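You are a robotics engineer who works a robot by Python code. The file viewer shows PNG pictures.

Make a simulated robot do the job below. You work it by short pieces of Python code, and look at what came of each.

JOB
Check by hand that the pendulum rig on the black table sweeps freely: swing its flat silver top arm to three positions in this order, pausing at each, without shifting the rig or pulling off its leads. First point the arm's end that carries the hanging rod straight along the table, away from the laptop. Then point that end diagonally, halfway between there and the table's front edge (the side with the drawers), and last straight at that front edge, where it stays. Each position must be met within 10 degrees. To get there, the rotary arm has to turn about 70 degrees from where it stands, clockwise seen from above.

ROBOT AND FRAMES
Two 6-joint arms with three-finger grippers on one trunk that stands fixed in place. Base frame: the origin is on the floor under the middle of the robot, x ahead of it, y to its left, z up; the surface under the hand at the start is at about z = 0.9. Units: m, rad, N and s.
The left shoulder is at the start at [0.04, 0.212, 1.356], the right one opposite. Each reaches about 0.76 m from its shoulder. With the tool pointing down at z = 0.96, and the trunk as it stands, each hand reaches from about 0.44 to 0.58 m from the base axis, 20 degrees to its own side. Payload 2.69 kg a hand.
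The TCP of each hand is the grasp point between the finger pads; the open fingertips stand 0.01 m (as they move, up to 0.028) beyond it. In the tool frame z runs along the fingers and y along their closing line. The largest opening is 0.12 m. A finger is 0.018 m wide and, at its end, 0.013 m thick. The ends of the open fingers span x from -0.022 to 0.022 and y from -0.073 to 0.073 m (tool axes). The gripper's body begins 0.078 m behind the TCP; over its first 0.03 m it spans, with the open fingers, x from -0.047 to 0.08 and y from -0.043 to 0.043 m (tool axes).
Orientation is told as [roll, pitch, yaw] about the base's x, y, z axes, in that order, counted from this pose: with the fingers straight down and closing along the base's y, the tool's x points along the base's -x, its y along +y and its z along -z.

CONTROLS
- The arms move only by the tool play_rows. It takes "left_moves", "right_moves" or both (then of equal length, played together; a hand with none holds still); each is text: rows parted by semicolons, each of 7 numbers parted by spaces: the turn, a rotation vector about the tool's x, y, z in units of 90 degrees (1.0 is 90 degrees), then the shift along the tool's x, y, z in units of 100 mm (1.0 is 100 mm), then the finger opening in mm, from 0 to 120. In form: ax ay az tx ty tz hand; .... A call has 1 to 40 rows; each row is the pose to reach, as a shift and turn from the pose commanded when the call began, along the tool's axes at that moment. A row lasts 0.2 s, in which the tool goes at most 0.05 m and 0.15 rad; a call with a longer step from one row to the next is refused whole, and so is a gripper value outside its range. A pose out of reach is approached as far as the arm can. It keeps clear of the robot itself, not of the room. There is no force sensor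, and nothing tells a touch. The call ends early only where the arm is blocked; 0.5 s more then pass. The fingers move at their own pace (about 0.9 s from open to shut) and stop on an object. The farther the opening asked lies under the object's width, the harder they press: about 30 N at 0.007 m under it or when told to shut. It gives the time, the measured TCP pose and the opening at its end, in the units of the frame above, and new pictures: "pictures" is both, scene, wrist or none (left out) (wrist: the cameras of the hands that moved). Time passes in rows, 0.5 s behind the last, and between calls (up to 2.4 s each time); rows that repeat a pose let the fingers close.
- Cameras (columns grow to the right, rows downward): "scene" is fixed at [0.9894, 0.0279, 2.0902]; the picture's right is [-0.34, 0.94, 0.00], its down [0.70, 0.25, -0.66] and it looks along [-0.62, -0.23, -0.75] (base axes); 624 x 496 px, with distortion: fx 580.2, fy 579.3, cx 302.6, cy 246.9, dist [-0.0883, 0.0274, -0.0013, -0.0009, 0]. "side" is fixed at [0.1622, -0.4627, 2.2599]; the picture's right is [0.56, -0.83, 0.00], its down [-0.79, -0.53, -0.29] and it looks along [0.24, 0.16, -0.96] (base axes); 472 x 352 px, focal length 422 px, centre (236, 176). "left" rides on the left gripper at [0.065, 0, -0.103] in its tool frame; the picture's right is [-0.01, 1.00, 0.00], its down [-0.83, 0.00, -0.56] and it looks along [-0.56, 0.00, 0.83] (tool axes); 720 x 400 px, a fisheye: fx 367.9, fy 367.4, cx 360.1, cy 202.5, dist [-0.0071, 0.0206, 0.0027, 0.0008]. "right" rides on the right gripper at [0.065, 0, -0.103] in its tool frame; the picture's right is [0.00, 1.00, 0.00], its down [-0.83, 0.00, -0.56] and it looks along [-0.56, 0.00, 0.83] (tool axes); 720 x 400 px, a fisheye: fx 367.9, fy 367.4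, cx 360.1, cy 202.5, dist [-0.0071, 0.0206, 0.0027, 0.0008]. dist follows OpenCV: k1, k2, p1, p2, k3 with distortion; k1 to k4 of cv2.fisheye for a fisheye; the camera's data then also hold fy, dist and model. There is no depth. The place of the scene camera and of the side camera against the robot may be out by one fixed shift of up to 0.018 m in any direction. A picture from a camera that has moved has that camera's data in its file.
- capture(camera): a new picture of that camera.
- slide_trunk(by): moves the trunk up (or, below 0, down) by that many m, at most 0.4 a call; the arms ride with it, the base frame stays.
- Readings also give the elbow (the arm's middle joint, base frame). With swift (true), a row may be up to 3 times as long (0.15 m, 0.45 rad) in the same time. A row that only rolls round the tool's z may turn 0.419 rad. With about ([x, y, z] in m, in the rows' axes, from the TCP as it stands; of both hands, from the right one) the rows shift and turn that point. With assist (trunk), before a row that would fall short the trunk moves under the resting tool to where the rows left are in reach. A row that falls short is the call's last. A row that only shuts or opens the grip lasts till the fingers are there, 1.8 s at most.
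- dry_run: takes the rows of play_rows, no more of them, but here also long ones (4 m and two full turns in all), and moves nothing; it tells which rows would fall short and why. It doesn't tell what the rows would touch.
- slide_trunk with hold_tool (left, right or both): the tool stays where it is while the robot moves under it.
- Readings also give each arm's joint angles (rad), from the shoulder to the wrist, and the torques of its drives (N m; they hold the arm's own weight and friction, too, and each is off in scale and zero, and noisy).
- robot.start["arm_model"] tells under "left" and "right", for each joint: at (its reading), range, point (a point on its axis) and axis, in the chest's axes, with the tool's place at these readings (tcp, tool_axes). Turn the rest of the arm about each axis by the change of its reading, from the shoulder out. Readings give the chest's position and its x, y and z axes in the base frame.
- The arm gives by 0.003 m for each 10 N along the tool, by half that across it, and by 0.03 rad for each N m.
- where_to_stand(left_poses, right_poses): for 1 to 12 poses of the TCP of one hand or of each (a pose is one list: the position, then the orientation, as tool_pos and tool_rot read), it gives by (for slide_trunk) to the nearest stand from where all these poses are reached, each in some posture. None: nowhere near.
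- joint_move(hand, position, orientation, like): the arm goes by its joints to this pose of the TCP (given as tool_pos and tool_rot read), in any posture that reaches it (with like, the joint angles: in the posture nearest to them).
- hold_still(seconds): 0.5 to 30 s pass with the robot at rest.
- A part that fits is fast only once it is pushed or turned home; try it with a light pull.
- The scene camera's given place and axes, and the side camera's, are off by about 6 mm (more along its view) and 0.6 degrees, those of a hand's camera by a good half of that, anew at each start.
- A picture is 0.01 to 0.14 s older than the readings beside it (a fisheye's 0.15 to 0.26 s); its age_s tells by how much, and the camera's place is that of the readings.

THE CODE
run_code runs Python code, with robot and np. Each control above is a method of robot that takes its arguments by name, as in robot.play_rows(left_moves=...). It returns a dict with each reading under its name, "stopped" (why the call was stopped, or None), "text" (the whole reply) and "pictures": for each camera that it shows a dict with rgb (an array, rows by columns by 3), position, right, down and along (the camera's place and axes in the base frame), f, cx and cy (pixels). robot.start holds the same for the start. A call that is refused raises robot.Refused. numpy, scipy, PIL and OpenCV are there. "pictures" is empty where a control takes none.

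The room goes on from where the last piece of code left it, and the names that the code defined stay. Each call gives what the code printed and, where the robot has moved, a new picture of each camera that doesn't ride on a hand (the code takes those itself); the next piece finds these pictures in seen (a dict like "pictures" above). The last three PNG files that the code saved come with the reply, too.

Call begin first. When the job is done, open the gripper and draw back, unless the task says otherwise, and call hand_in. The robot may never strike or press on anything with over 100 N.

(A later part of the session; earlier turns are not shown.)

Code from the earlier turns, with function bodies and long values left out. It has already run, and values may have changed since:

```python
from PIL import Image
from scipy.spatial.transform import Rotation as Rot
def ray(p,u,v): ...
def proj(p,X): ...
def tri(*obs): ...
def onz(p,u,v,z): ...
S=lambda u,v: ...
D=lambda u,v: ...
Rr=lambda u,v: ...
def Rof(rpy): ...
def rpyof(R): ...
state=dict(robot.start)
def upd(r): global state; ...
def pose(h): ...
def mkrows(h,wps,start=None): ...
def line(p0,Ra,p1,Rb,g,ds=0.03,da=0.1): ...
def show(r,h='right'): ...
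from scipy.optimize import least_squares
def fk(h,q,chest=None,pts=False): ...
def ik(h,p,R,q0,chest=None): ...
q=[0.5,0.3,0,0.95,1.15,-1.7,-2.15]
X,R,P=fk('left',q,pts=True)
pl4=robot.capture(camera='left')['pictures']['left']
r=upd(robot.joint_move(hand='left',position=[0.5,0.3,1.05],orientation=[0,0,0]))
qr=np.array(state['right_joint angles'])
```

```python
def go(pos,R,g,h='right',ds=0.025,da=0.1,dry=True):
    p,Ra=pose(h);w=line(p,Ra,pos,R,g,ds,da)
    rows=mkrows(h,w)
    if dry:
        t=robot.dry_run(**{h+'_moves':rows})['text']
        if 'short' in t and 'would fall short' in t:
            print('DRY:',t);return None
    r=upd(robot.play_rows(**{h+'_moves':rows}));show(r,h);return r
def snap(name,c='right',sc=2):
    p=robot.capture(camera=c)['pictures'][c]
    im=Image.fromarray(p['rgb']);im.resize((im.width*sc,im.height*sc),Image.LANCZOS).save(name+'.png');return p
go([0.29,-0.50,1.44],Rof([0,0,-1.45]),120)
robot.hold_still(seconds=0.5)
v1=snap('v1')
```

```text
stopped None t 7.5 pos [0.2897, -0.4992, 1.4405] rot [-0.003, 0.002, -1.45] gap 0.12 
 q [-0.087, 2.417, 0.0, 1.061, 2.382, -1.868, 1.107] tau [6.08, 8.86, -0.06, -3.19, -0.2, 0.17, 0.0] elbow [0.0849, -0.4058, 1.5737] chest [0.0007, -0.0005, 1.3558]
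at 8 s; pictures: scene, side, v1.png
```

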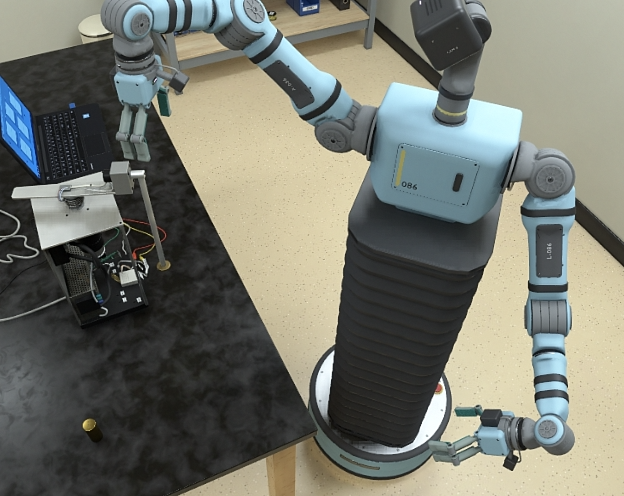

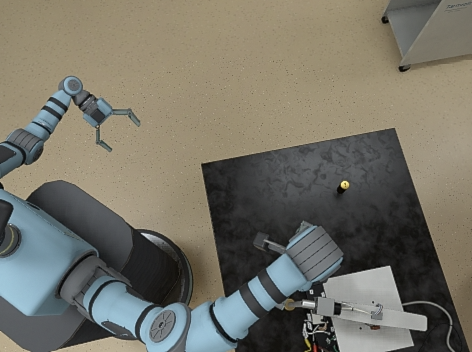

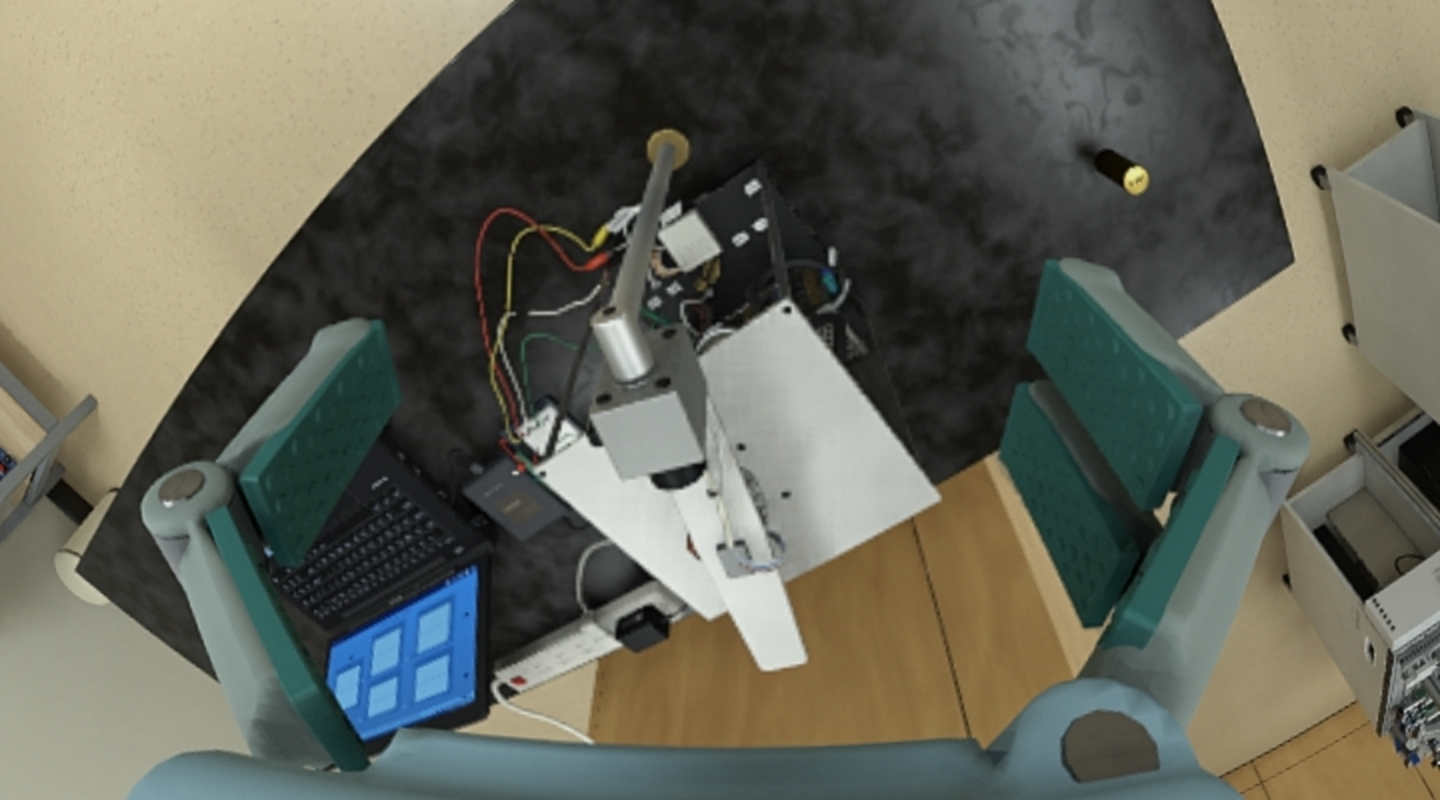

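```python
go([0.37,-0.52,1.385],Rof([0,0,-1.95]),120)
robot.hold_still(seconds=0.5)
v2=snap('v2')
go([0.30,-0.52,1.40],Rof([0,0,-1.4]),120)
go([0.21,-0.585,1.385],Rof([0,0,-0.75]),120)
robot.hold_still(seconds=0.5)
v3=snap('v3')
```

```text
stopped None t 9.8 pos [0.3692, -0.5208, 1.3854] rot [0.004, -0.005, -1.948] gap 0.12 
 q [-0.49, 2.457, 0.0, 0.763, 2.538, -1.737, 1.464] tau [9.37, 7.78, -0.06, -3.87, -0.23, 0.2, 0.07] elbow [0.171, -0.3969, 1.5444] chest [-0.0008, -0.0003, 1.3561]
stopped None t 12.0 pos [0.3005, -0.5192, 1.4002] rot [0.01, 0.006, -1.404] gap 0.12 
 q [-0.103, 2.325, 0.0, 1.115, 2.314, -1.775, 1.072] tau [5.69, 10.26, -0.02, -3.42, -0.04, 0.04, 0.01] elbow [0.0899, -0.4262, 1.5507] chest [0.0008, -0.0004, 1.3562]
DRY: right hand would fall short: row 7 (row 7: joint 5 at its end (1 is at the shoulder); short by 0.004 m and 0.017 rad; no clear posture reaches the last pose from here; it does with the tool turned by [-0.192, 0.175, 0.0] rad about the base axes; with assist the robot looks for a place from which the rows are in reach)
at 13 s; pictures: scene, side, v2.png, v3.png
```

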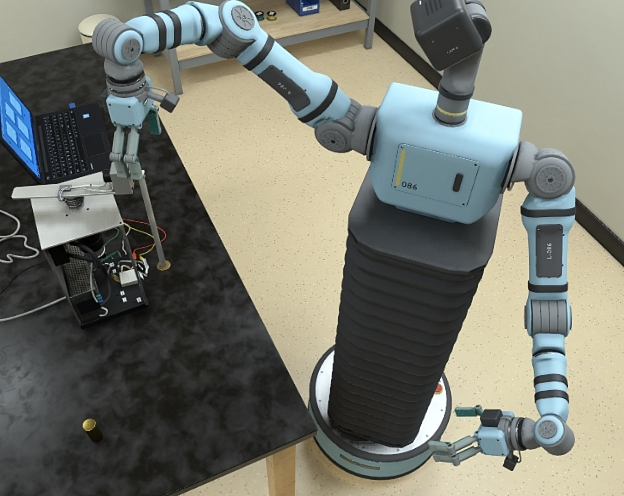

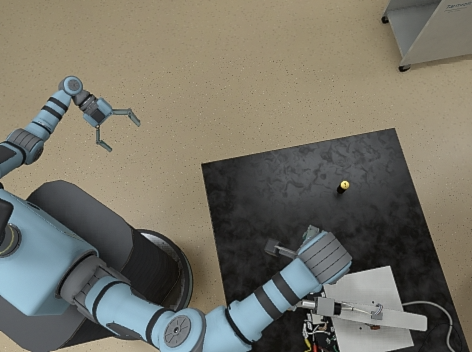

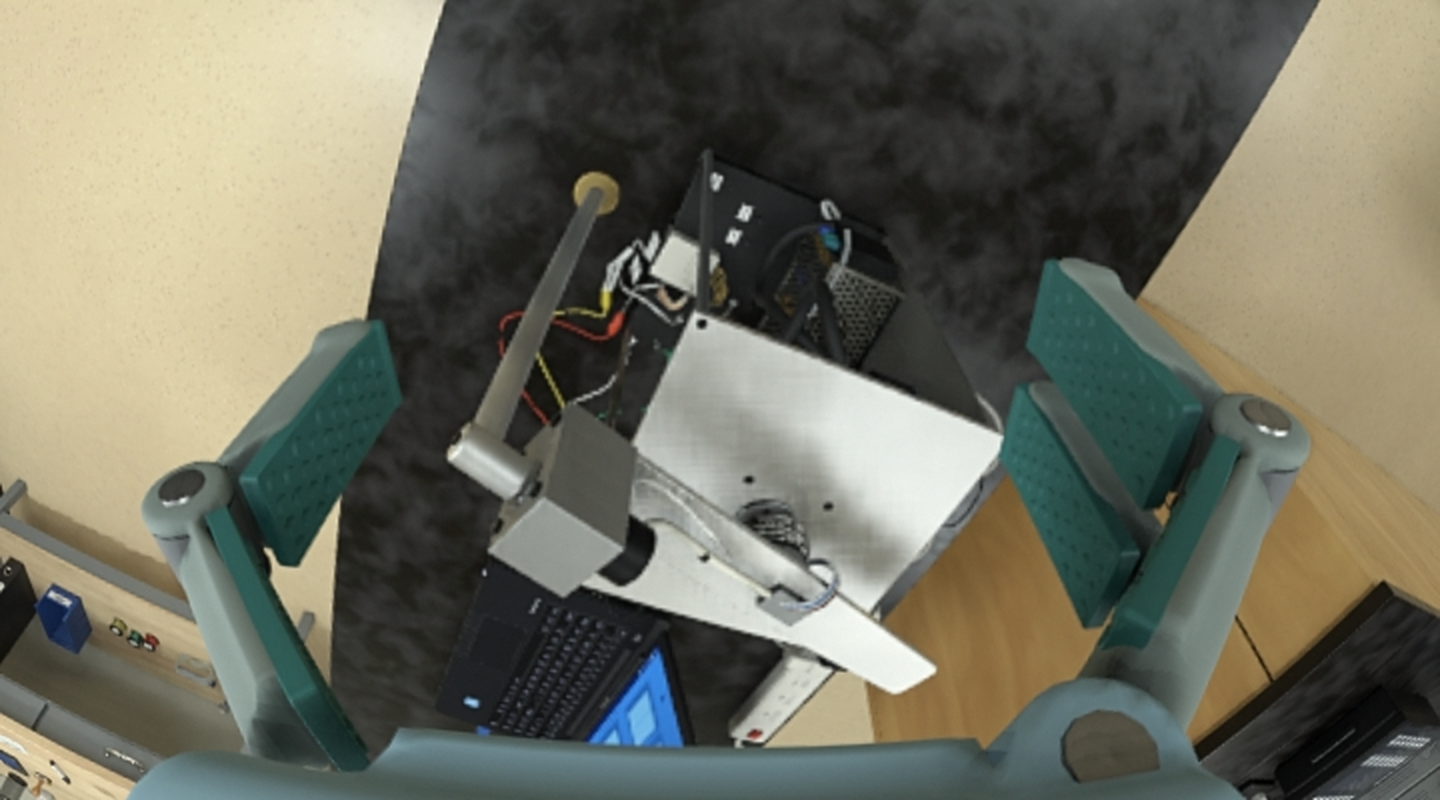

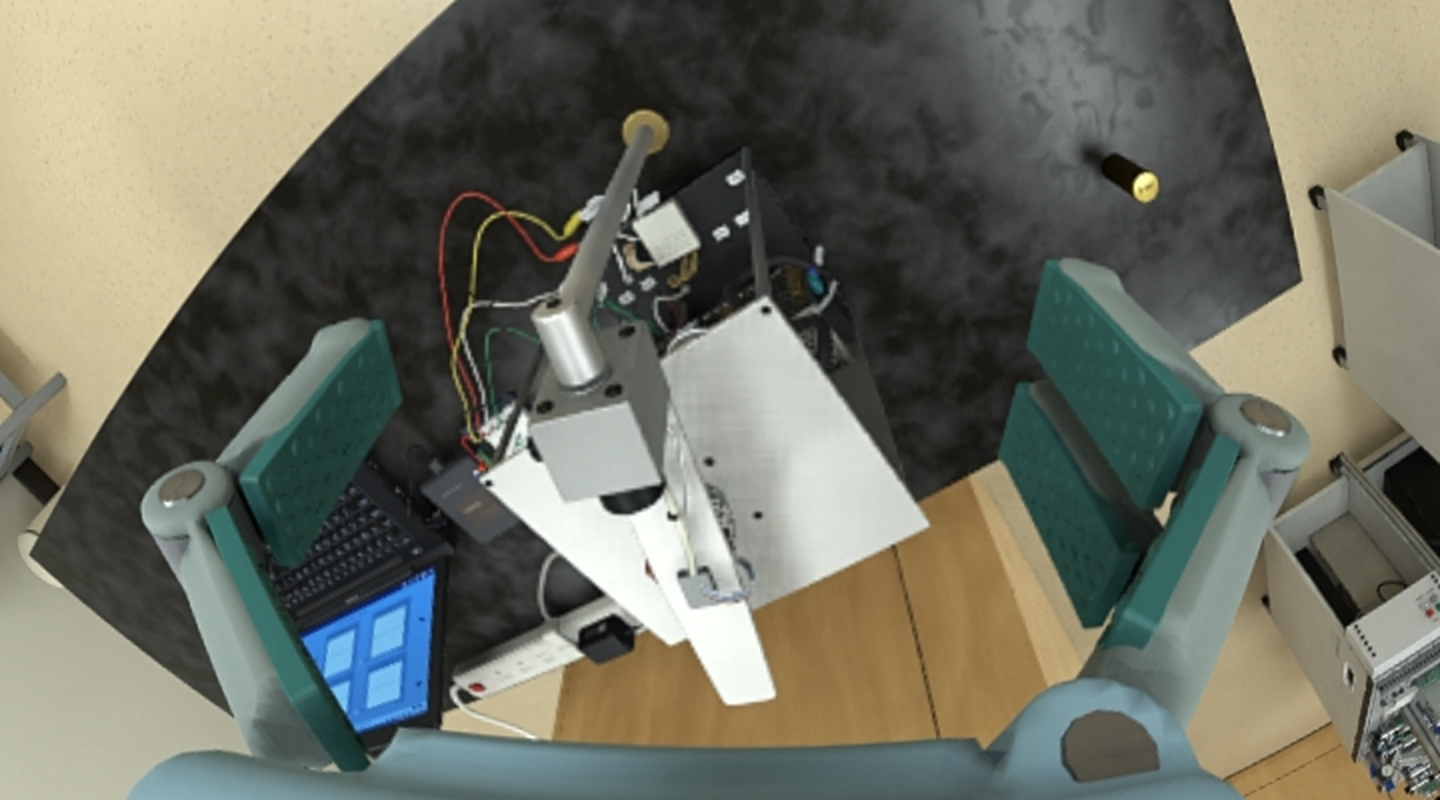

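```python
go([0.225,-0.57,1.385],Rof([0,0,-0.8]),120)
robot.hold_still(seconds=0.5)
v4=snap('v4')
H=lambda p,u,v:(p,(u+.5)/2-.5,(v+.5)/2-.5)
print('hole corner',tri(H(v1,787,310),H(v2,701,324),H(v3,766,310),Rr(426,217)))
print('hole corner L',tri(H(v1,541,473),H(v3,488,483),Rr(193,20)))
print('plate corner far',tri(H(v1,941,497),H(v2,1003,437),H(v3,929,524)))
print('plate corner far L',tri(H(v1,708,619),H(v3,671,646),Rr(98,236)))
print('hole1',tri(H(v1,786,494),H(v2,828,506),H(v3,758,515),Rr(250,267)))
print('hole2',tri(H(v1,741,446),H(v2,748,480),H(v3,709,461),Rr(219,158)))
print('blk fR',tri(H(v1,676,388),H(v2,539,497),H(v3,629,400),Rr(332,177)))
print('blk fL',tri(H(v1,590,415),H(v2,488,549),H(v3,529,426),Rr(285,98)))
print('blk bR',tri(H(v1,703,459),H(v2,624,548),H(v3,663,481),Rr(274,217)))
print('blk bL',tri(H(v1,621,480),H(v2,563,598),H(v3,565,502),Rr(229,147)))
print('tail R',tri(H(v1,807,662),H(v2,937,671),H(v3,776,697),Rr(106,355)))
print('tail L',tri(H(v1,761,671),H(v2,896,695),H(v3,727,706),Rr(78,318)))
print('bob',tri(H(v1,668,149),H(v2,596,192),H(v3,646,131),Rr(541,27)))
print('corner far',tri(H(v1,1294,261),H(v3,1302,281),Rr(618,591)))
```

```text
stopped None t 14.3 pos [0.2241, -0.5716, 1.3856] rot [0.002, 0.001, -0.799] gap 0.12 
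 q [0.237, 2.079, 0.0, 1.182, 1.962, -1.981, 0.431] tau [3.04, 11.63, -0.05, -1.53, -0.05, 0.11, 0.06] elbow [0.033, -0.4695, 1.5021] chest [0.0011, -0.0007, 1.3562]
hole corner (array([ 0.3357, -0.588 ,  1.2182]), [0.0008, 0.0011, 0.0011, 0.0011])
hole corner L (array([ 0.2149, -0.7022,  1.2264]), [0.0003, 0.0004, 0.0006])
plate corner far (array([ 0.4497, -0.6975,  1.2172]), [0.0009, 0.0016, 0.0011])
plate corner far L (array([ 0.3234, -0.8152,  1.2257]), [0.0004, 0.0004, 0.0007])
hole1 (array([ 0.3562, -0.7058,  1.2173]), [0.0005, 0.0014, 0.0011, 0.0015])
hole2 (array([ 0.3176, -0.7112,  1.1809]), [0.0146, 0.0077, 0.013, 0.0302])
blk fR (array([ 0.2851, -0.5798,  1.3153]), [0.0008, 0.0011, 0.0007, 0.0019])
blk fL (array([ 0.2535, -0.5964,  1.3133]), [0.0008, 0.0013, 0.0005, 0.0012])
blk bR (array([ 0.2993, -0.6128,  1.312 ]), [0.001, 0.0011, 0.0005, 0.0015])
blk bL (array([ 0.2676, -0.6257,  1.3149]), [0.0011, 0.001, 0.0011, 0.0017])
tail R (array([ 0.3856, -0.8046,  1.2633]), [0.0008, 0.0006, 0.001, 0.001])
tail L (array([ 0.3593, -0.8177,  1.2632]), [0.0014, 0.001, 0.0011, 0.0016])
bob (array([ 0.2603, -0.5696,  0.9991]), [0.0004, 0.0023, 0.0, 0.002])
corner far (array([ 0.9717, -0.5761,  0.8941]), [0.0005, 0.0028, 0.0033])
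at 15 s; pictures: scene, side, v4.png
```

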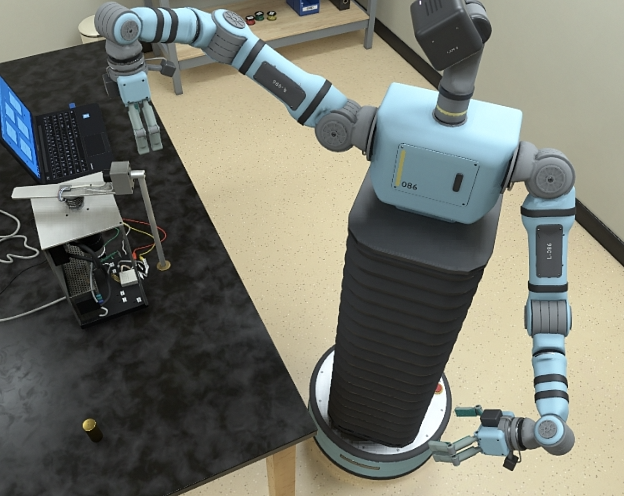

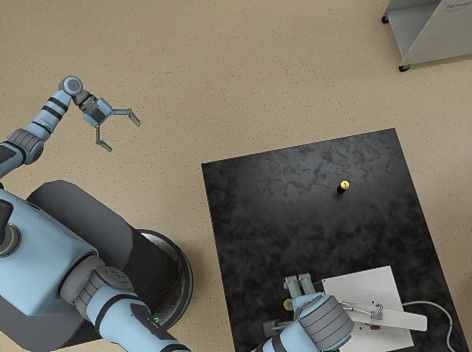

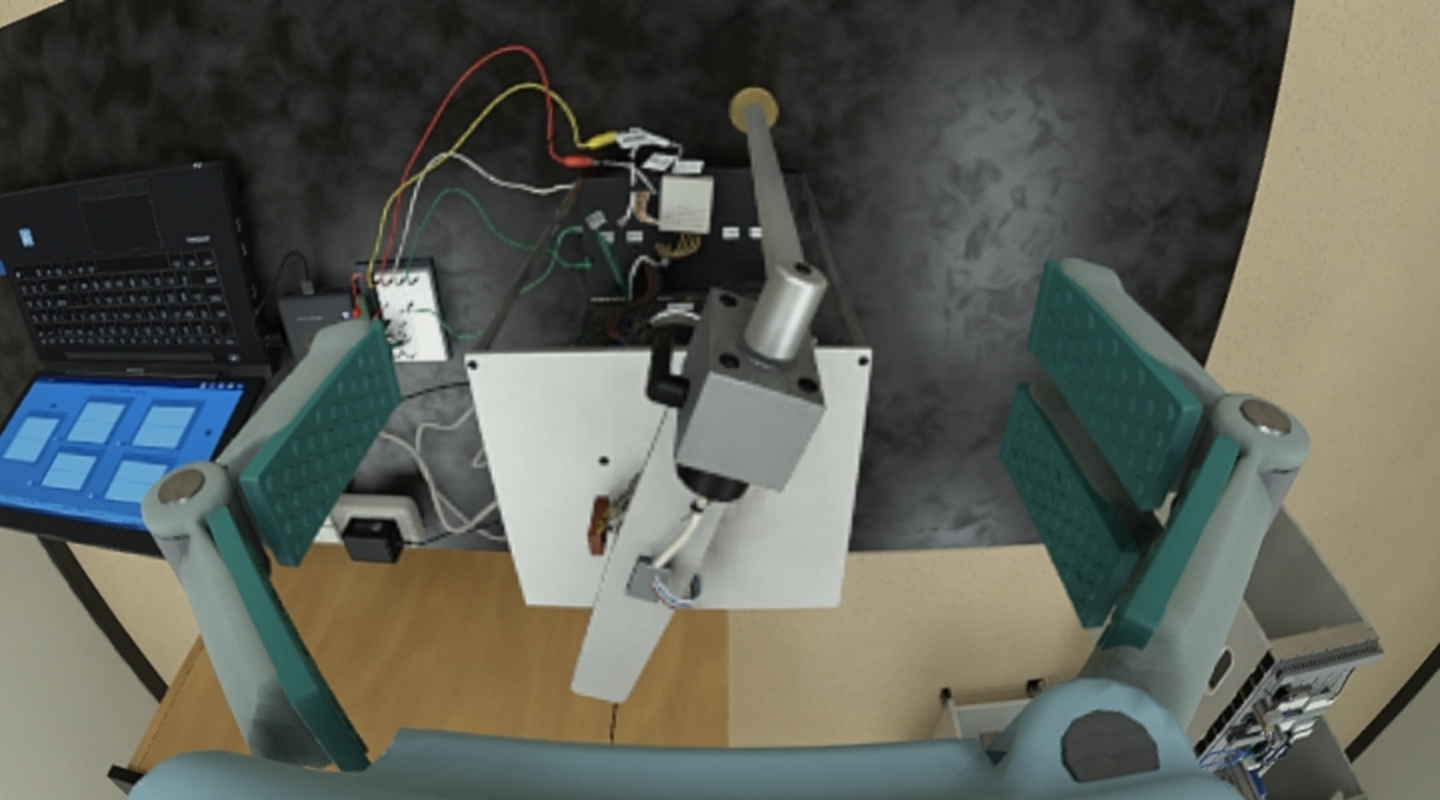

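```python
V={'r':p_right,'1':v1,'2':v2,'3':v3,'4':v4}
obs={
'hc':{'1':(787,310),'2':(701,324),'3':(766,310),'r':(426,217),'4':(863,361)},
'hcL':{'1':(541,473),'3':(488,483),'r':(193,20),'4':(473,365)},
'pf':{'1':(941,497),'2':(1003,437),'3':(929,524),'4':(838,607)},
'pfL':{'1':(708,619),'3':(671,646),'r':(98,236),'4':(526,604)},
'h1':{'1':(786,494),'2':(828,506),'3':(758,515),'r':(250,267)},
'h2':{'1':(741,446),'2':(748,480),'3':(709,461)},
'h3':{'r':(219,158),'4':(603,461)},
'fR':{'1':(676,388),'2':(539,497),'3':(629,400),'r':(332,177),'4':(824,405)},
'fL':{'1':(590,415),'2':(488,549),'3':(529,426),'r':(285,98),'4':(712,372)},
'bR':{'1':(703,459),'2':(624,548),'3':(663,481),'r':(274,217),'4':(781,491)},
'bL':{'1':(621,480),'2':(563,598),'3':(565,502),'r':(229,147),'4':(677,461)},
'tR':{'1':(807,662),'2':(937,671),'3':(776,697),'r':(106,355),'4':(626,704)},
'tL':{'1':(761,671),'2':(896,695),'3':(727,706),'r':(78,318),'4':(571,692)},
'bob':{'1':(668,149),'2':(596,192),'3':(646,131),'r':(541,27),'4':(754,109)},
'brass':{'1':(1136,180),'3':(1146,187),'r':(628,442)},
'cf':{'1':(1294,261),'3':(1302,281),'r':(618,591)},
'cl':{'1':(77,570),'3':(31,553)},
'pin':{'1':(608,314),'3':(549,304),'4':(803,269)},
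}
def corr(p,c):
    B=np.stack([p['right'],p['down'],p['along']],1)
    B2=B@Rot.from_rotvec(c[:3]).as_matrix();q=dict(p)
    q['right'],q['down'],q['along']=B2.T;q['position']=p['position']+B@c[3:6];return q
names=list(obs)
X0=np.array([tri(*[H(V[k],*uv) for k,uv in obs[n].items()])[0] for n in names])
def res(x):
    c=x[:6];X=x[6:].reshape(-1,3);o=[];W={k:corr(V[k],c) for k in V}
    for n,P in zip(names,X):
        for k,uv in obs[n].items(): o+=list(proj(W[k],P)[0]-((np.array(uv)+.5)/2-.5))
    return np.r_[o,c[:3]/0.006*0.7,c[3:]/0.003*0.7]
s=least_squares(res,np.r_[np.zeros(6),X0.ravel()],loss='soft_l1')
cc=s.x[:6];PT=dict(zip(names,s.x[6:].reshape(-1,3)));print(cc,np.std(s.fun))
for n in names:print(n,PT[n])
W={k:corr(V[k],cc) for k in V}
ang=lambda d:np.degrees(np.arctan2(d[1],d[0]))
blk=np.mean([PT[k] for k in['fR','fL','bR','bL']],0);tail=(PT['tR']+PT['tL'])/2
print('blk',blk,'arm',ang(blk-tail),'plate',ang(PT['hc']-PT['hcL']),ang(PT['pf']-PT['pfL']))
for k,pts in [('1',[(513,1),(300,226),(200,354),(80,567)]),('3',[(455,1),(250,213),(150,344),(33,550)]),('2',[(444,1),(371,300),(331,660)]),('r',[(840,1),(1043,258)])]:
    E=np.array([onz(*H(W[k],*uv),0.9) for uv in pts]);print(k,E[:,:2].tolist(),ang(E[0]-E[-1]))
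for k,pts in [('2',[(1318,1),(1140,297)]),('4',[(1060,544),(850,552)]),('r',[(385,435),(618,591)]),('r',[(1035,280),(618,591)])]:
    E=np.array([onz(*H(W[k],*uv),0.9) for uv in pts]);print(k,E[:,:2].round(3).tolist(),ang(E[0]-E[-1]))
```

```text
[-0.0007 -0.0003 -0.0086  0.0037 -0.0013 -0.0012] 0.5349930782689786
hc [ 0.3387 -0.5899  1.2113]
hcL [ 0.2148 -0.7145  1.2118]
pf [ 0.4564 -0.7012  1.2106]
pfL [ 0.3304 -0.8366  1.2076]
h1 [ 0.3604 -0.7083  1.2125]
h2 [ 0.3284 -0.6765  1.2128]
h3 [ 0.295  -0.7183  1.2061]
fR [ 0.2871 -0.5823  1.3097]
fL [ 0.2554 -0.5981  1.3097]
bR [ 0.3023 -0.6144  1.3086]
bL [ 0.2698 -0.6283  1.3107]
tR [ 0.3911 -0.8079  1.2601]
tL [ 0.3648 -0.8243  1.2583]
bob [ 0.2608 -0.5713  0.989 ]
brass [ 0.6864 -0.5305  0.9353]
cf [ 0.976  -0.5709  0.8897]
cl [-0.7732 -1.3708  0.9074]
pin [ 0.2572 -0.5623  1.291 ]
blk [ 0.2786 -0.6058  1.3097] arm 115.27839503389639 plate 45.1742058762572 47.07429098212364
1 [[0.10914513426232333, -0.47165003944042216], [-0.11569268633179391, -0.698647048390088], [-0.2925748423451647, -0.8711461645037126], [-0.7707679812878578, -1.372909476733231]] 45.68662387190289
3 [[0.08315165094188778, -0.49905481670830804], [-0.1271006058323889, -0.7079088500696618], [-0.3036330107491131, -0.8822790426568907], [-0.7729400069042593, -1.3671237489879629]] 45.398011786493804
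2 [[0.18897039572743662, -0.3884062385051031], [-0.012640299882509032, -0.5954988935138262], [-0.4708010558081845, -1.0551249974739112]] 45.300075908815586
r [[0.24380208745204016, -0.3359506117588848], [0.476937875304478, -0.10763107141271494]] -135.59797908697914
2 [[0.93, -0.603], [0.687, -0.854]] 45.8428788662969
4 [[0.886, -0.654], [0.699, -0.84]] 44.75896423157434
r [[0.71, -0.834], [0.962, -0.568]] -133.49938147100448
r [[0.502, -0.112], [0.962, -0.568]] 135.26141127166306
at 15 s; pictures: none, as the robot has not moved
```

```python
def crop(p,u,v,w,h,sc):
    return Image.fromarray(p['rgb']).crop((u-w//2,v-h//2,u+w//2,v+h//2)).resize((w*sc,h*sc),Image.LANCZOS)
M=Image.new('RGB',(1440,720))
M.paste(crop(v4,360,195,120,120,6),(0,0));M.paste(crop(p_right,150,65,120,120,6),(720,0));M.save('a.png')
p,R=pose('right')
r=upd(robot.play_rows(right_moves='0 0 0 0 0 0 46'));show(r)
robot.hold_still(seconds=0.5)
v5=snap('v5')
```

```text
stopped None t 15.8 pos [0.225, -0.5711, 1.3846] rot [-0.003, 0.002, -0.804] gap 0.0455 
 q [0.229, 2.082, 0.0, 1.178, 1.963, -1.977, 0.431] tau [3.35, 11.53, -0.13, -1.63, -0.16, 0.04, 0.05] elbow [0.0348, -0.4677, 1.5017] chest [0.0001, 0.0004, 1.3553]
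at 16 s; pictures: scene, side, a.png, v5.png
```

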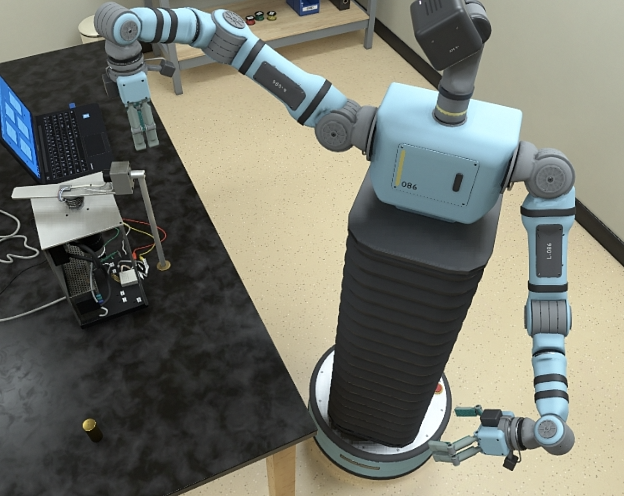

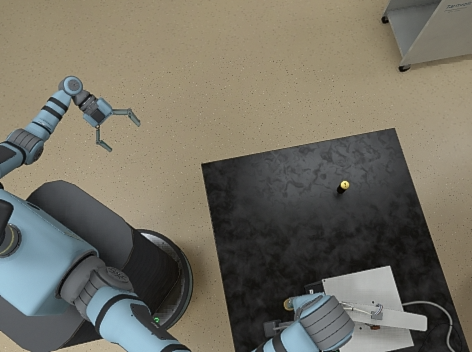

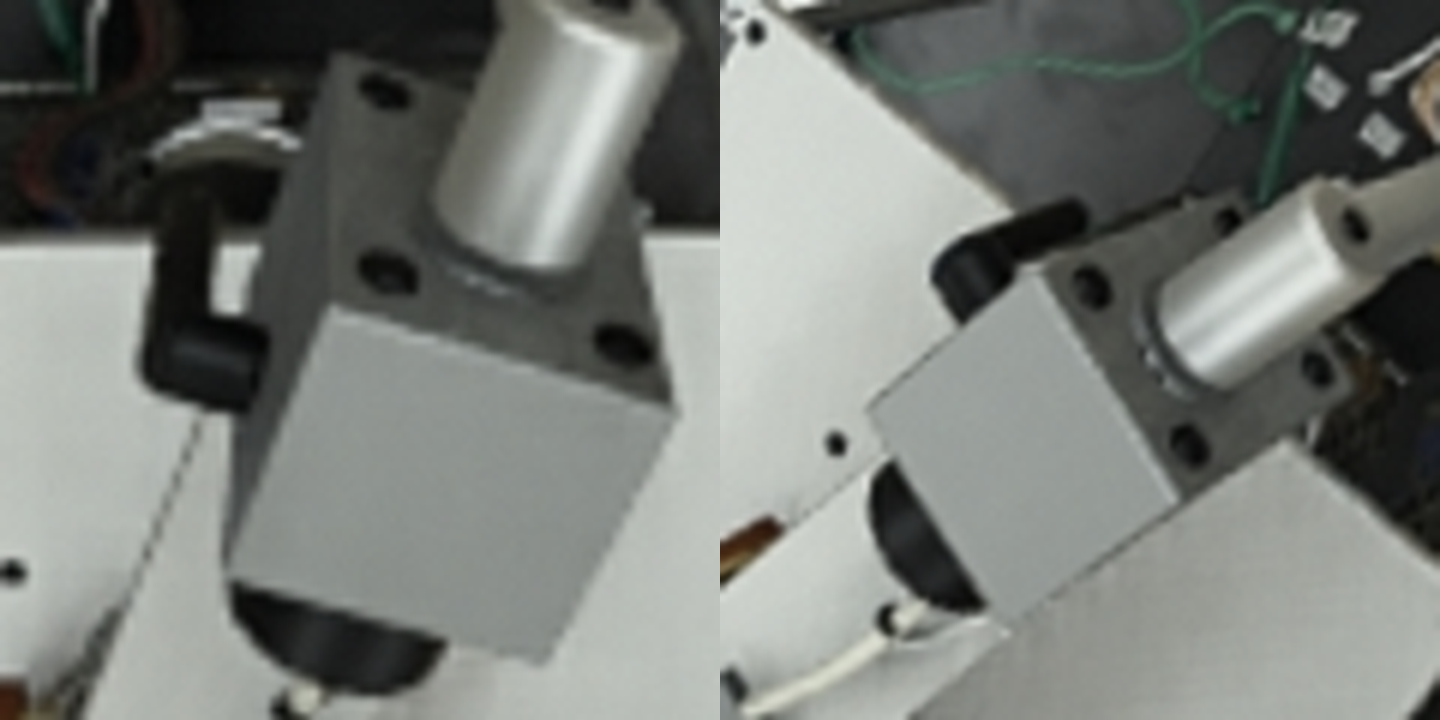

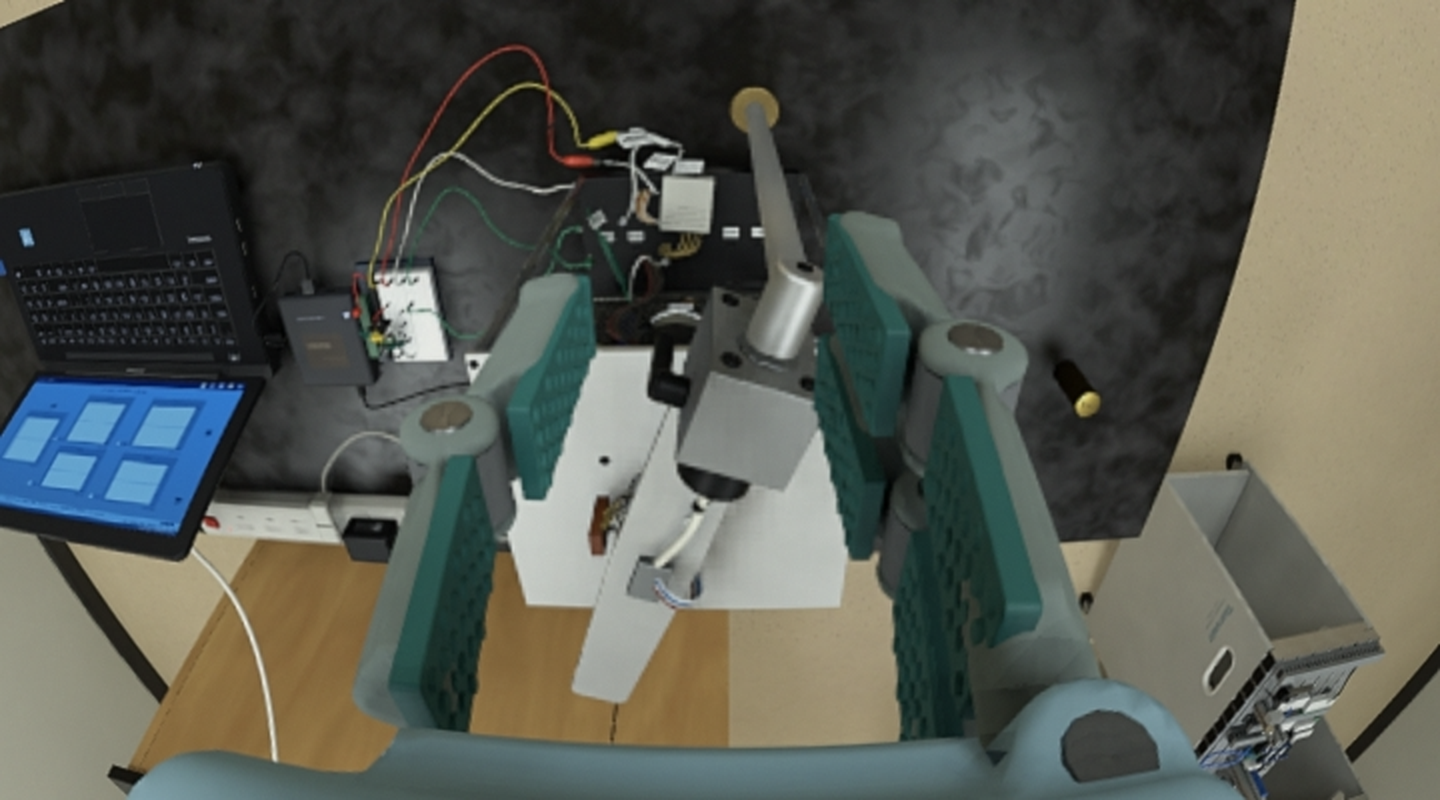

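```python
C4=lambda u,v:(W['4'],300+(u+.5)/6-.5,135+(v+.5)/6-.5)
Cr=lambda u,v:(W['r'],90+(u-720+.5)/6-.5,5+(v+.5)/6-.5)
piv=np.array([0.328,-0.712,0])
def loc(X,a=115.3):
    a=np.radians(a);d=X-piv;return np.array([d[0]*np.cos(a)+d[1]*np.sin(a),-d[0]*np.sin(a)+d[1]*np.cos(a),X[2]])
for nm,o in [('elbow',(C4(180,360),Cr(968,272))),('low end',(C4(187,190),Cr(1070,218))),('fL',(C4(335,307),Cr(1037,270))),('fR',(C4(680,408),Cr(1178,502))),('bL',(C4(230,580),Cr(868,410))),('bR',(C4(543,665),Cr(1008,635))),('botL',(C4(333,52),Cr(1235,188)))]:
    X,e=tri(*o);print(nm,loc(X),e)
print('tail',loc(tail),'bob',loc(PT['bob']),'pin',loc(PT['pin']))
w5=corr(v5,cc);p,R=pose('right')
print('cam in tool',R.T@(w5['position']-p))
for nm,uv,ax,val in [('single tip front',(588,277),0,0.009),('single tip back',(596,346),0,-0.009),('dbl tip front',(828,215),0,0.022),('dbl tip back',(816,405),0,-0.022)]:
    o,d=ray(*H(w5,*uv));o=R.T@(o-p);d=R.T@d
    yv=-0.0228 if 'single' in nm else 0.0228
    print(nm,o+d*(val-o[ax])/d[ax],o+d*(yv-o[1])/d[1])
def Rarm(a,tilt,lean=0):
    # tool x radial outward; tilt>0: fingers lean toward clockwise tangent
    a=np.radians(a);er=np.array([np.cos(a),np.sin(a),0]);et=np.array([-np.sin(a),np.cos(a),0])
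    Rb=Rof([0,0,a-np.pi])
    return Rot.from_rotvec(er*np.radians(-tilt)).as_matrix()@Rot.from_rotvec(et*np.radians(lean)).as_matrix()@Rb
print(Rarm(45,15))
qr=np.array(state['right_joint angles'])
for ch in [1.356,1.368]:
  for a in [45,60,75,90,115,135]:
    for tilt in [0,8,14,20]:
        P=piv+np.array([0.117*np.cos(np.radians(a)),0.117*np.sin(np.radians(a)),1.297])
        R=Rarm(a,tilt);T=P-R[:,2]*0.026
        q,e,m=ik('right',T,R,qr,[0,0,ch]);print(ch,a,tilt,q.round(2),round(e,4),round(m,2))
```

```text
elbow [0.1094 0.0269 1.2868] [0.0005, 0.0005]
low end [0.1112 0.0293 1.2559] [0.0013, 0.0013]
fL [0.1339 0.0171 1.3091] [0.0002, 0.0002]
fR [ 0.1341 -0.0187  1.3091] [0.0001, 0.0001]
bL [0.1003 0.0168 1.3104] [0.0004, 0.0004]
bR [ 0.0963 -0.0197  1.3054] [0.0001, 0.0001]
botL [0.1326 0.0182 1.2489] [0.0001, 0.0001]
tail [-0.1155 -0.0007  1.2592] bob [0.156  0.0007 0.989 ] pin [0.1656 0.0001 1.291 ]
cam in tool [ 0.0681  0.0055 -0.1036]
single tip front [ 0.009  -0.0213  0.0309] [ 0.0058 -0.0228  0.0382]
single tip back [-0.009  -0.0215  0.0346] [-0.0126 -0.0228  0.0411]
dbl tip front [0.022  0.0261 0.0332] [0.0294 0.0228 0.0112]
dbl tip back [-0.022   0.0269  0.0322] [-0.0046  0.0228  0.006 ]
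[[ 0.7071  0.683   0.183 ]
 [ 0.7071 -0.683  -0.183 ]
 [-0.      0.2588 -0.9659]]
1.356 45 0 [-0.95  2.35  0.    0.21  2.7  -1.67  1.56] 0.0371 0.16
1.356 45 8 [-0.94  2.35  0.    0.21  2.7  -1.62  1.56] 0.0142 0.17
1.356 45 14 [-0.77  2.33  0.    0.47  2.57 -1.45  1.65] 0.0 0.23
1.356 45 20 [-0.48  2.26  0.    0.89  2.29 -1.23  1.87] 0.0 0.3
1.356 60 0 [-0.93  2.35  0.    0.21  2.68 -1.75  1.29] 0.0178 0.18
1.356 60 8 [-0.72  2.31  0.    0.5   2.57 -1.57  1.38] 0.0 0.26
1.356 60 14 [-0.43  2.23  0.    0.88  2.34 -1.36  1.57] 0.0 0.34
1.356 60 20 [-0.22  2.14  0.    1.12  2.12 -1.26  1.72] 0.0 0.43
1.356 75 0 [-0.9   2.33  0.    0.21  2.66 -1.83  1.01] 0.0002 0.18
1.356 75 8 [-0.41  2.21  0.    0.84  2.36 -1.5   1.27] 0.0 0.35
1.356 75 14 [-0.19  2.12  0.    1.05  2.19 -1.42  1.39] 0.0 0.45
1.356 75 20 [ 0.03  1.99  0.    1.22  1.98 -1.39  1.51] 0.0 0.57
1.356 90 0 [-0.47  2.23  0.    0.76  2.36 -1.65  0.96] 0.0 0.34
1.356 90 8 [-0.2   2.12  0.    0.99  2.2  -1.56  1.08] 0.0 0.45
1.356 90 14 [ 0.01  2.    0.    1.12  2.06 -1.54  1.16] 0.0 0.47
1.356 90 20 [ 0.28  1.85  0.    1.23  1.85 -1.6   1.25] 0.0 0.41
1.356 115 0 [-0.15  2.08  0.    0.97  2.08 -1.72  0.61] 0.0 0.28
1.356 115 8 [ 0.03  1.98  0.    1.    2.02 -1.74  0.62] 0.0 0.27
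1.356 115 14 [ 0.2   1.89  0.    1.02  1.95 -1.77  0.63] 0.0 0.24
1.356 115 20 [ 0.42  1.78  0.    1.03  1.83 -1.84  0.65] 0.0 0.17
1.356 135 0 [-0.02  2.    0.    0.92  1.93 -1.81  0.19] 0.0 0.2
1.356 135 8 [-0.01  1.97  0.    0.8   2.01 -1.83  0.1 ] 0.0 0.18
1.356 135 14 [-0.03  1.95  0.    0.69  2.1  -1.85  0.02] 0.0 0.16
1.356 135 20 [-0.11  1.94  0.    0.54  2.22 -1.88 -0.08] 0.0 0.13
1.368 45 0 [-0.98  2.35  0.    0.21  2.72 -1.66  1.56] 0.0345 0.15
1.368 45 8 [-0.97  2.35  0.    0.21  2.71 -1.6   1.56] 0.0116 0.15
1.368 45 14 [-0.73  2.31  0.    0.57  2.53 -1.39  1.69] 0.0 0.25
1.368 45 20 [-0.48  2.24  0.    0.93  2.26 -1.2   1.89] 0.0 0.32
1.368 60 0 [-0.96  2.34  0.    0.21  2.7  -1.74  1.29] 0.0151 0.16
1.368 60 8 [-0.68  2.29  0.    0.59  2.54 -1.51  1.42] 0.0 0.28
1.368 60 14 [-0.42  2.21  0.    0.92  2.31 -1.33  1.59] 0.0 0.36
1.368 60 20 [-0.21  2.11  0.    1.15  2.09 -1.24  1.75] 0.0 0.45
1.368 75 0 [-0.77  2.3   0.    0.45  2.57 -1.7   1.09] 0.0 0.26
1.368 75 8 [-0.4   2.19  0.    0.89  2.33 -1.47  1.29] 0.0 0.38
1.368 75 14 [-0.18  2.09  0.    1.09  2.15 -1.4   1.42] 0.0 0.48
1.368 75 20 [ 0.06  1.95  0.    1.26  1.93 -1.39  1.54] 0.0 0.61
1.368 90 0 [-0.45  2.21  0.    0.82  2.33 -1.62  0.99] 0.0 0.36
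1.368 90 8 [-0.18  2.08  0.    1.03  2.17 -1.54  1.11] 0.0 0.47
1.368 90 14 [ 0.04  1.96  0.    1.16  2.01 -1.54  1.19] 0.0 0.47
1.368 90 20 [ 0.36  1.77  0.    1.27  1.76 -1.64  1.27] 0.0 0.37
1.368 115 0 [-0.12  2.05  0.    1.01  2.04 -1.71  0.64] 0.0 0.3
1.368 115 8 [ 0.07  1.94  0.    1.04  1.97 -1.73  0.65] 0.0 0.27
1.368 115 14 [ 0.27  1.84  0.    1.06  1.87 -1.79  0.66] 0.0 0.22
1.368 115 20 [ 0.59  1.67  0.    1.07  1.66 -1.92  0.68] 0.0 0.08
1.368 135 0 [ 0.02  1.96  0.    0.97  1.89 -1.8   0.22] 0.0 0.2
1.368 135 8 [ 0.05  1.93  0.    0.85  1.95 -1.82  0.13] 0.0 0.18
1.368 135 14 [ 0.04  1.91  0.    0.75  2.03 -1.84  0.05] 0.0 0.17
1.368 135 20 [-0.01  1.9   0.    0.62  2.14 -1.86 -0.04] 0.0 0.15
at 16 s; pictures: none, as the robot has not moved
```

```python
TIP=0.028
def tiltof(a): return float(np.clip((115.3-a)/70,0,1.1)*15)
def fork(a,zt=1.294,r=0.129,off=0.0):
    t=tiltof(a);R=Rarm(a,t);ar=np.radians(a)
    er=np.array([np.cos(ar),np.sin(ar),0]);et=np.array([-np.sin(ar),np.cos(ar),0])
    M=piv+er*r+et*(off-0.00009*t)+np.array([0,0,zt])
    return M-R[:,2]*TIP,R
P,R=fork(115.3,1.330);print(P,rpyof(R))
go(P+[0,0,0.02],R,56,ds=0.015,da=0.06)
go(P,R,56,ds=0.01)
upd(robot.hold_still(seconds=0.5))
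v6=snap('v6')
s=robot.capture(camera='scene')['pictures']['scene'];crop(s,100,170,160,120,6).save('a.png')
```

```text
[ 0.2729 -0.5954  1.358 ] [ 0.      0.     -1.1292]
stopped None t 18.1 pos [0.2741, -0.5932, 1.3798] rot [-0.001, -0.005, -1.128] gap 0.0557 
 q [-0.175, 2.206, 0.0, 0.845, 2.175, -1.829, 0.539] tau [5.14, 11.11, -0.01, -2.79, -0.22, 0.13, 0.0] elbow [0.1014, -0.4476, 1.5245] chest [-0.0002, 0.0005, 1.3553]
stopped None t 19.1 pos [0.2707, -0.5962, 1.3574] rot [-0.002, 0.003, -1.128] gap 0.0557 
 q [-0.126, 2.145, 0.0, 0.929, 2.117, -1.799, 0.585] tau [5.51, 11.57, -0.09, -2.74, -0.15, 0.05, 0.01] elbow [0.0868, -0.4563, 1.5133] chest [0.0001, 0.0002, 1.3552]
at 20 s; pictures: scene, side, v6.png, a.png
```

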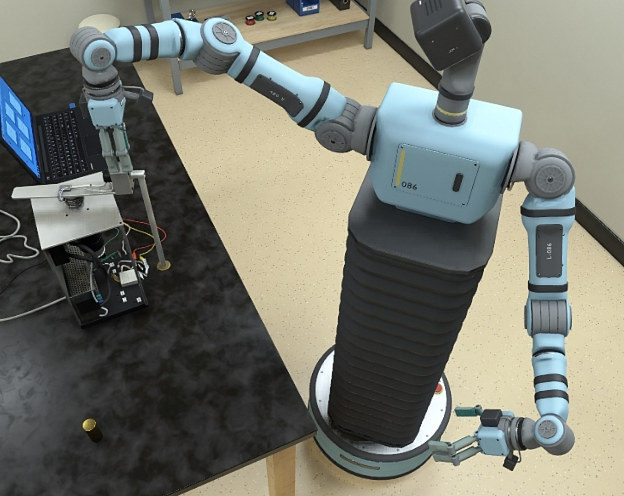

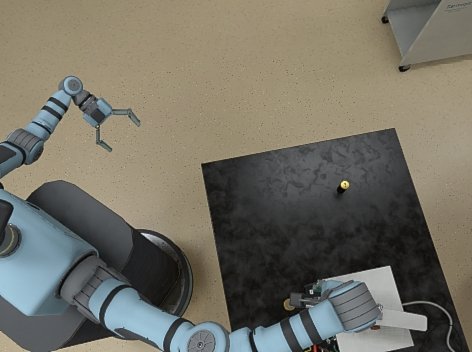

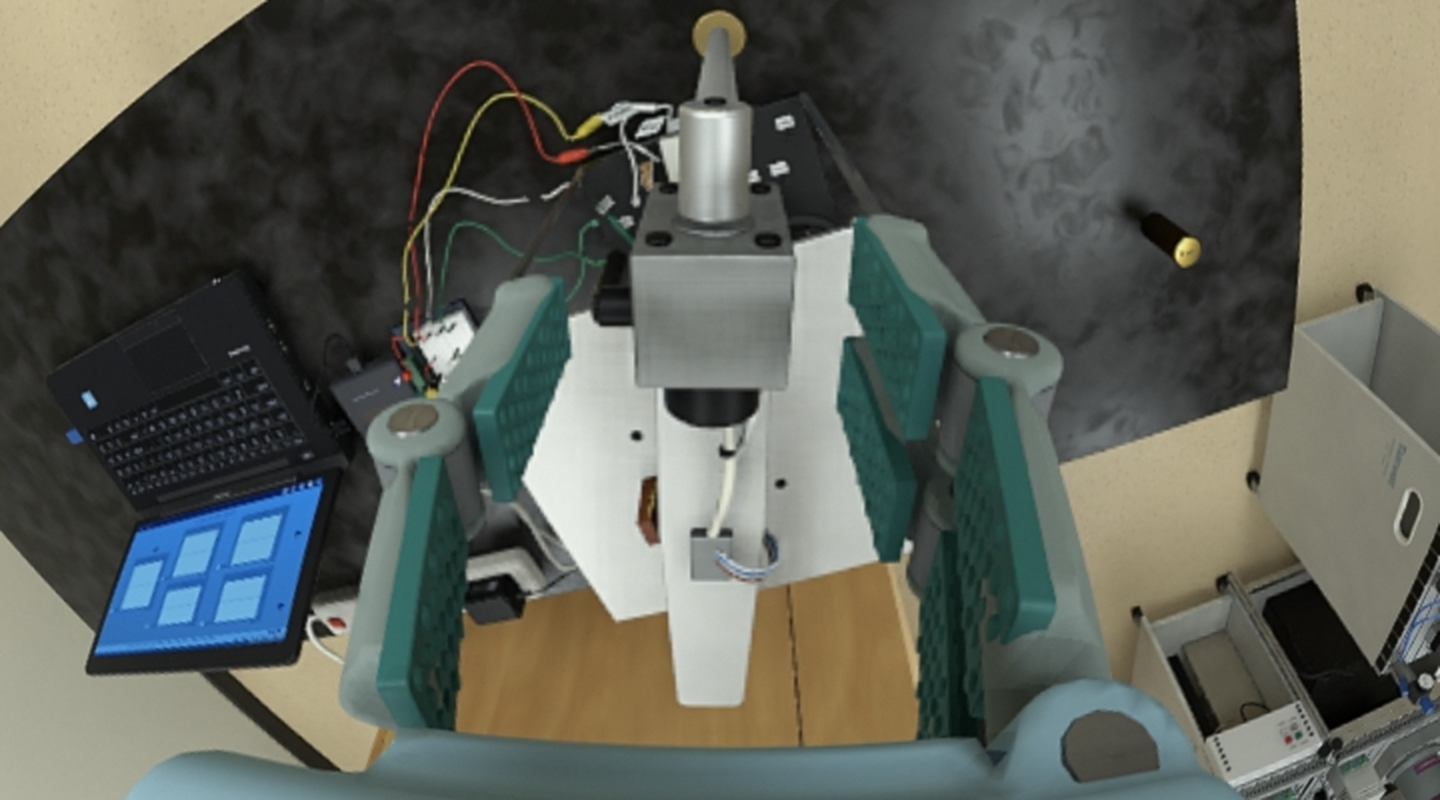

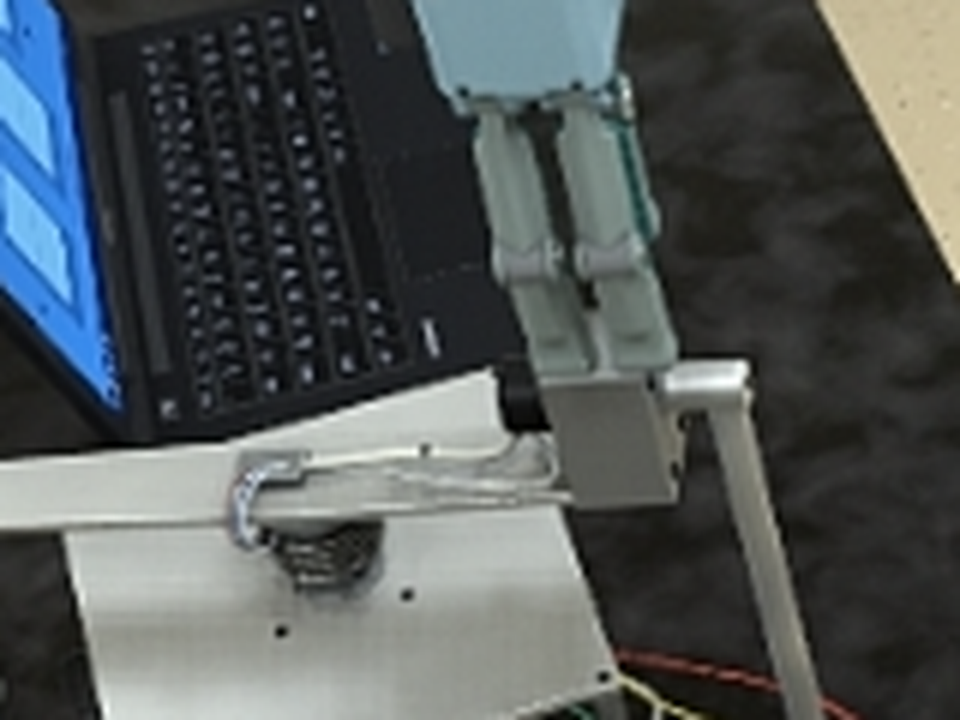

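```python
w6=corr(v6,cc);p,R=pose('right')
for nm,uv,z in [('fL',(631,255),1.3095),('fR',(794,255),1.3095),('bL',(637,386),1.3095),('bR',(787,388),1.3095),('elbow front',(596,288),1.287),('elbow back',(596,325),1.287),('h3',(636,435),1.211),('h1',(781,483),1.211),('tL',(678,705),1.259),('tR',(744,705),1.259)]:
    X=onz(*H(w6,*uv),z);print(nm,X,'tool',R.T@(X-p),'loc',loc(X))
for nm,uv,ax,val in [('single tip front',(562,278),0,0.009),('single tip back',(571,348),0,-0.009),('dbl tip front',(853,218),0,0.022),('dbl tip back',(837,400),0,-0.022)]:
    o,d=ray(*H(w6,*uv));o=R.T@(o-p);d=R.T@d
    print(nm,o+d*(val-o[ax])/d[ax])
w=[(*fork(a),44) for a in list(np.linspace(115.3,43,15))+list(np.linspace(43,138,20))]
print(robot.dry_run(right_moves=mkrows('right',w))['text'])
```

```text
fL [ 0.2552 -0.5986  1.3095] tool [ 0.0042 -0.015   0.0482] loc [0.1336 0.0174 1.3095]
fR [ 0.2875 -0.5827  1.3095] tool [0.0048 0.021  0.0482] loc [ 0.1342 -0.0187  1.3095]
bL [ 0.2698 -0.6297  1.3095] tool [-0.0301 -0.0151  0.0481] loc [0.0993 0.0174 1.3095]
bR [ 0.3029 -0.614   1.3095] tool [-0.0301  0.0215  0.0481] loc [ 0.0994 -0.0192  1.3095]
elbow front [ 0.2517 -0.6206  1.287 ] tool [-0.0142 -0.0276  0.0707] loc [0.1152 0.0299 1.287 ]
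elbow back [ 0.2557 -0.6309  1.287 ] tool [-0.0252 -0.0283  0.0707] loc [0.1042 0.0307 1.287 ]
h3 [ 0.2936 -0.7144  1.211 ] tool [-0.1172 -0.0297  0.1464] loc [0.0125 0.0321 1.211 ]
h1 [ 0.361  -0.7102  1.211 ] tool [-0.1422  0.033   0.1462] loc [-0.0125 -0.0306  1.211 ]
tL [ 0.3646 -0.8248  1.259 ] tool [-0.2472 -0.013   0.098 ] loc [-0.1176  0.0151  1.259 ]
tR [ 0.3935 -0.81    1.259 ] tool [-0.2461  0.0195  0.0979] loc [-0.1166 -0.0173  1.259 ]
single tip front [ 0.009  -0.0256  0.0251]
single tip back [-0.009  -0.0262  0.0294]
dbl tip front [0.022  0.029  0.0249]
dbl tip back [-0.022   0.0308  0.0308]
every row is in reach
at 20 s; pictures: scene, side
```

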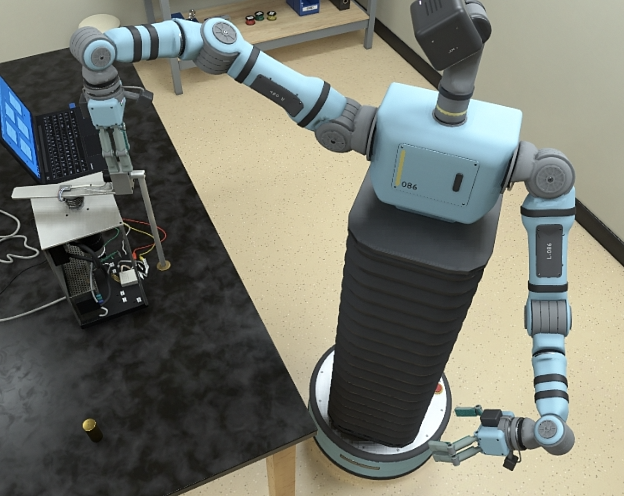

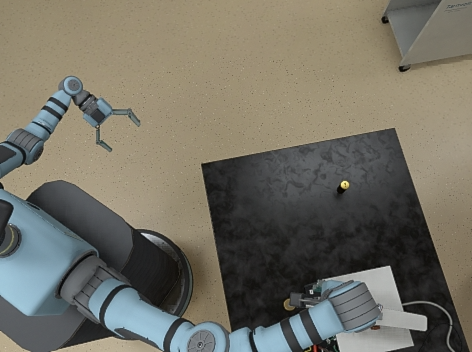

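```python
cmd=pose('right')
def play(w):
    global cmd
    r=upd(robot.play_rows(right_moves=mkrows('right',w,start=cmd)));show(r)
    cmd=(np.array(w[-1][0]),w[-1][1])
    p,R=pose('right');print(' err',(p-cmd[0]).round(4),Rot.from_matrix(R@cmd[1].T).as_rotvec().round(4))
    return r
P,R=fork(115.3,1.294,off=-0.0005)
P1,_=fork(115.3,1.325,off=-0.0005)
play(line(*cmd,P1,R,56,ds=0.004)+line(P1,R,P,R,56,ds=0.004))
play([(P,R,44)])
upd(robot.hold_still(seconds=0.5))
v7=snap('v7')
s=robot.capture(camera='scene')['pictures']['scene'];crop(s,100,190,160,120,6).save('a.png')
```

```text
stopped None t 21.8 pos [0.2761, -0.598, 1.3214] rot [-0.002, 0.003, -1.128] gap 0.0557 
 q [-0.061, 2.049, 0.0, 1.066, 2.025, -1.744, 0.677] tau [5.41, 12.08, 0.02, -2.34, -0.12, 0.04, 0.04] elbow [0.0728, -0.4728, 1.4916] chest [0.0002, 0.0003, 1.3552]
 err [ 0.0028 -0.0028 -0.0006] [0.0019 0.0031 0.0012]
stopped None t 22.4 pos [0.2739, -0.5968, 1.3209] rot [-0.002, 0.003, -1.128] gap 0.0436 
 q [-0.058, 2.047, 0.0, 1.065, 2.021, -1.745, 0.675] tau [4.59, 12.26, -0.06, -2.23, -0.09, 0.05, 0.03] elbow [0.0738, -0.4721, 1.4928] chest [0.0001, 0.0003, 1.3553]
 err [ 0.0006 -0.0016 -0.0011] [0.0019 0.0031 0.0012]
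at 23 s; pictures: scene, side, v7.png, a.png
```

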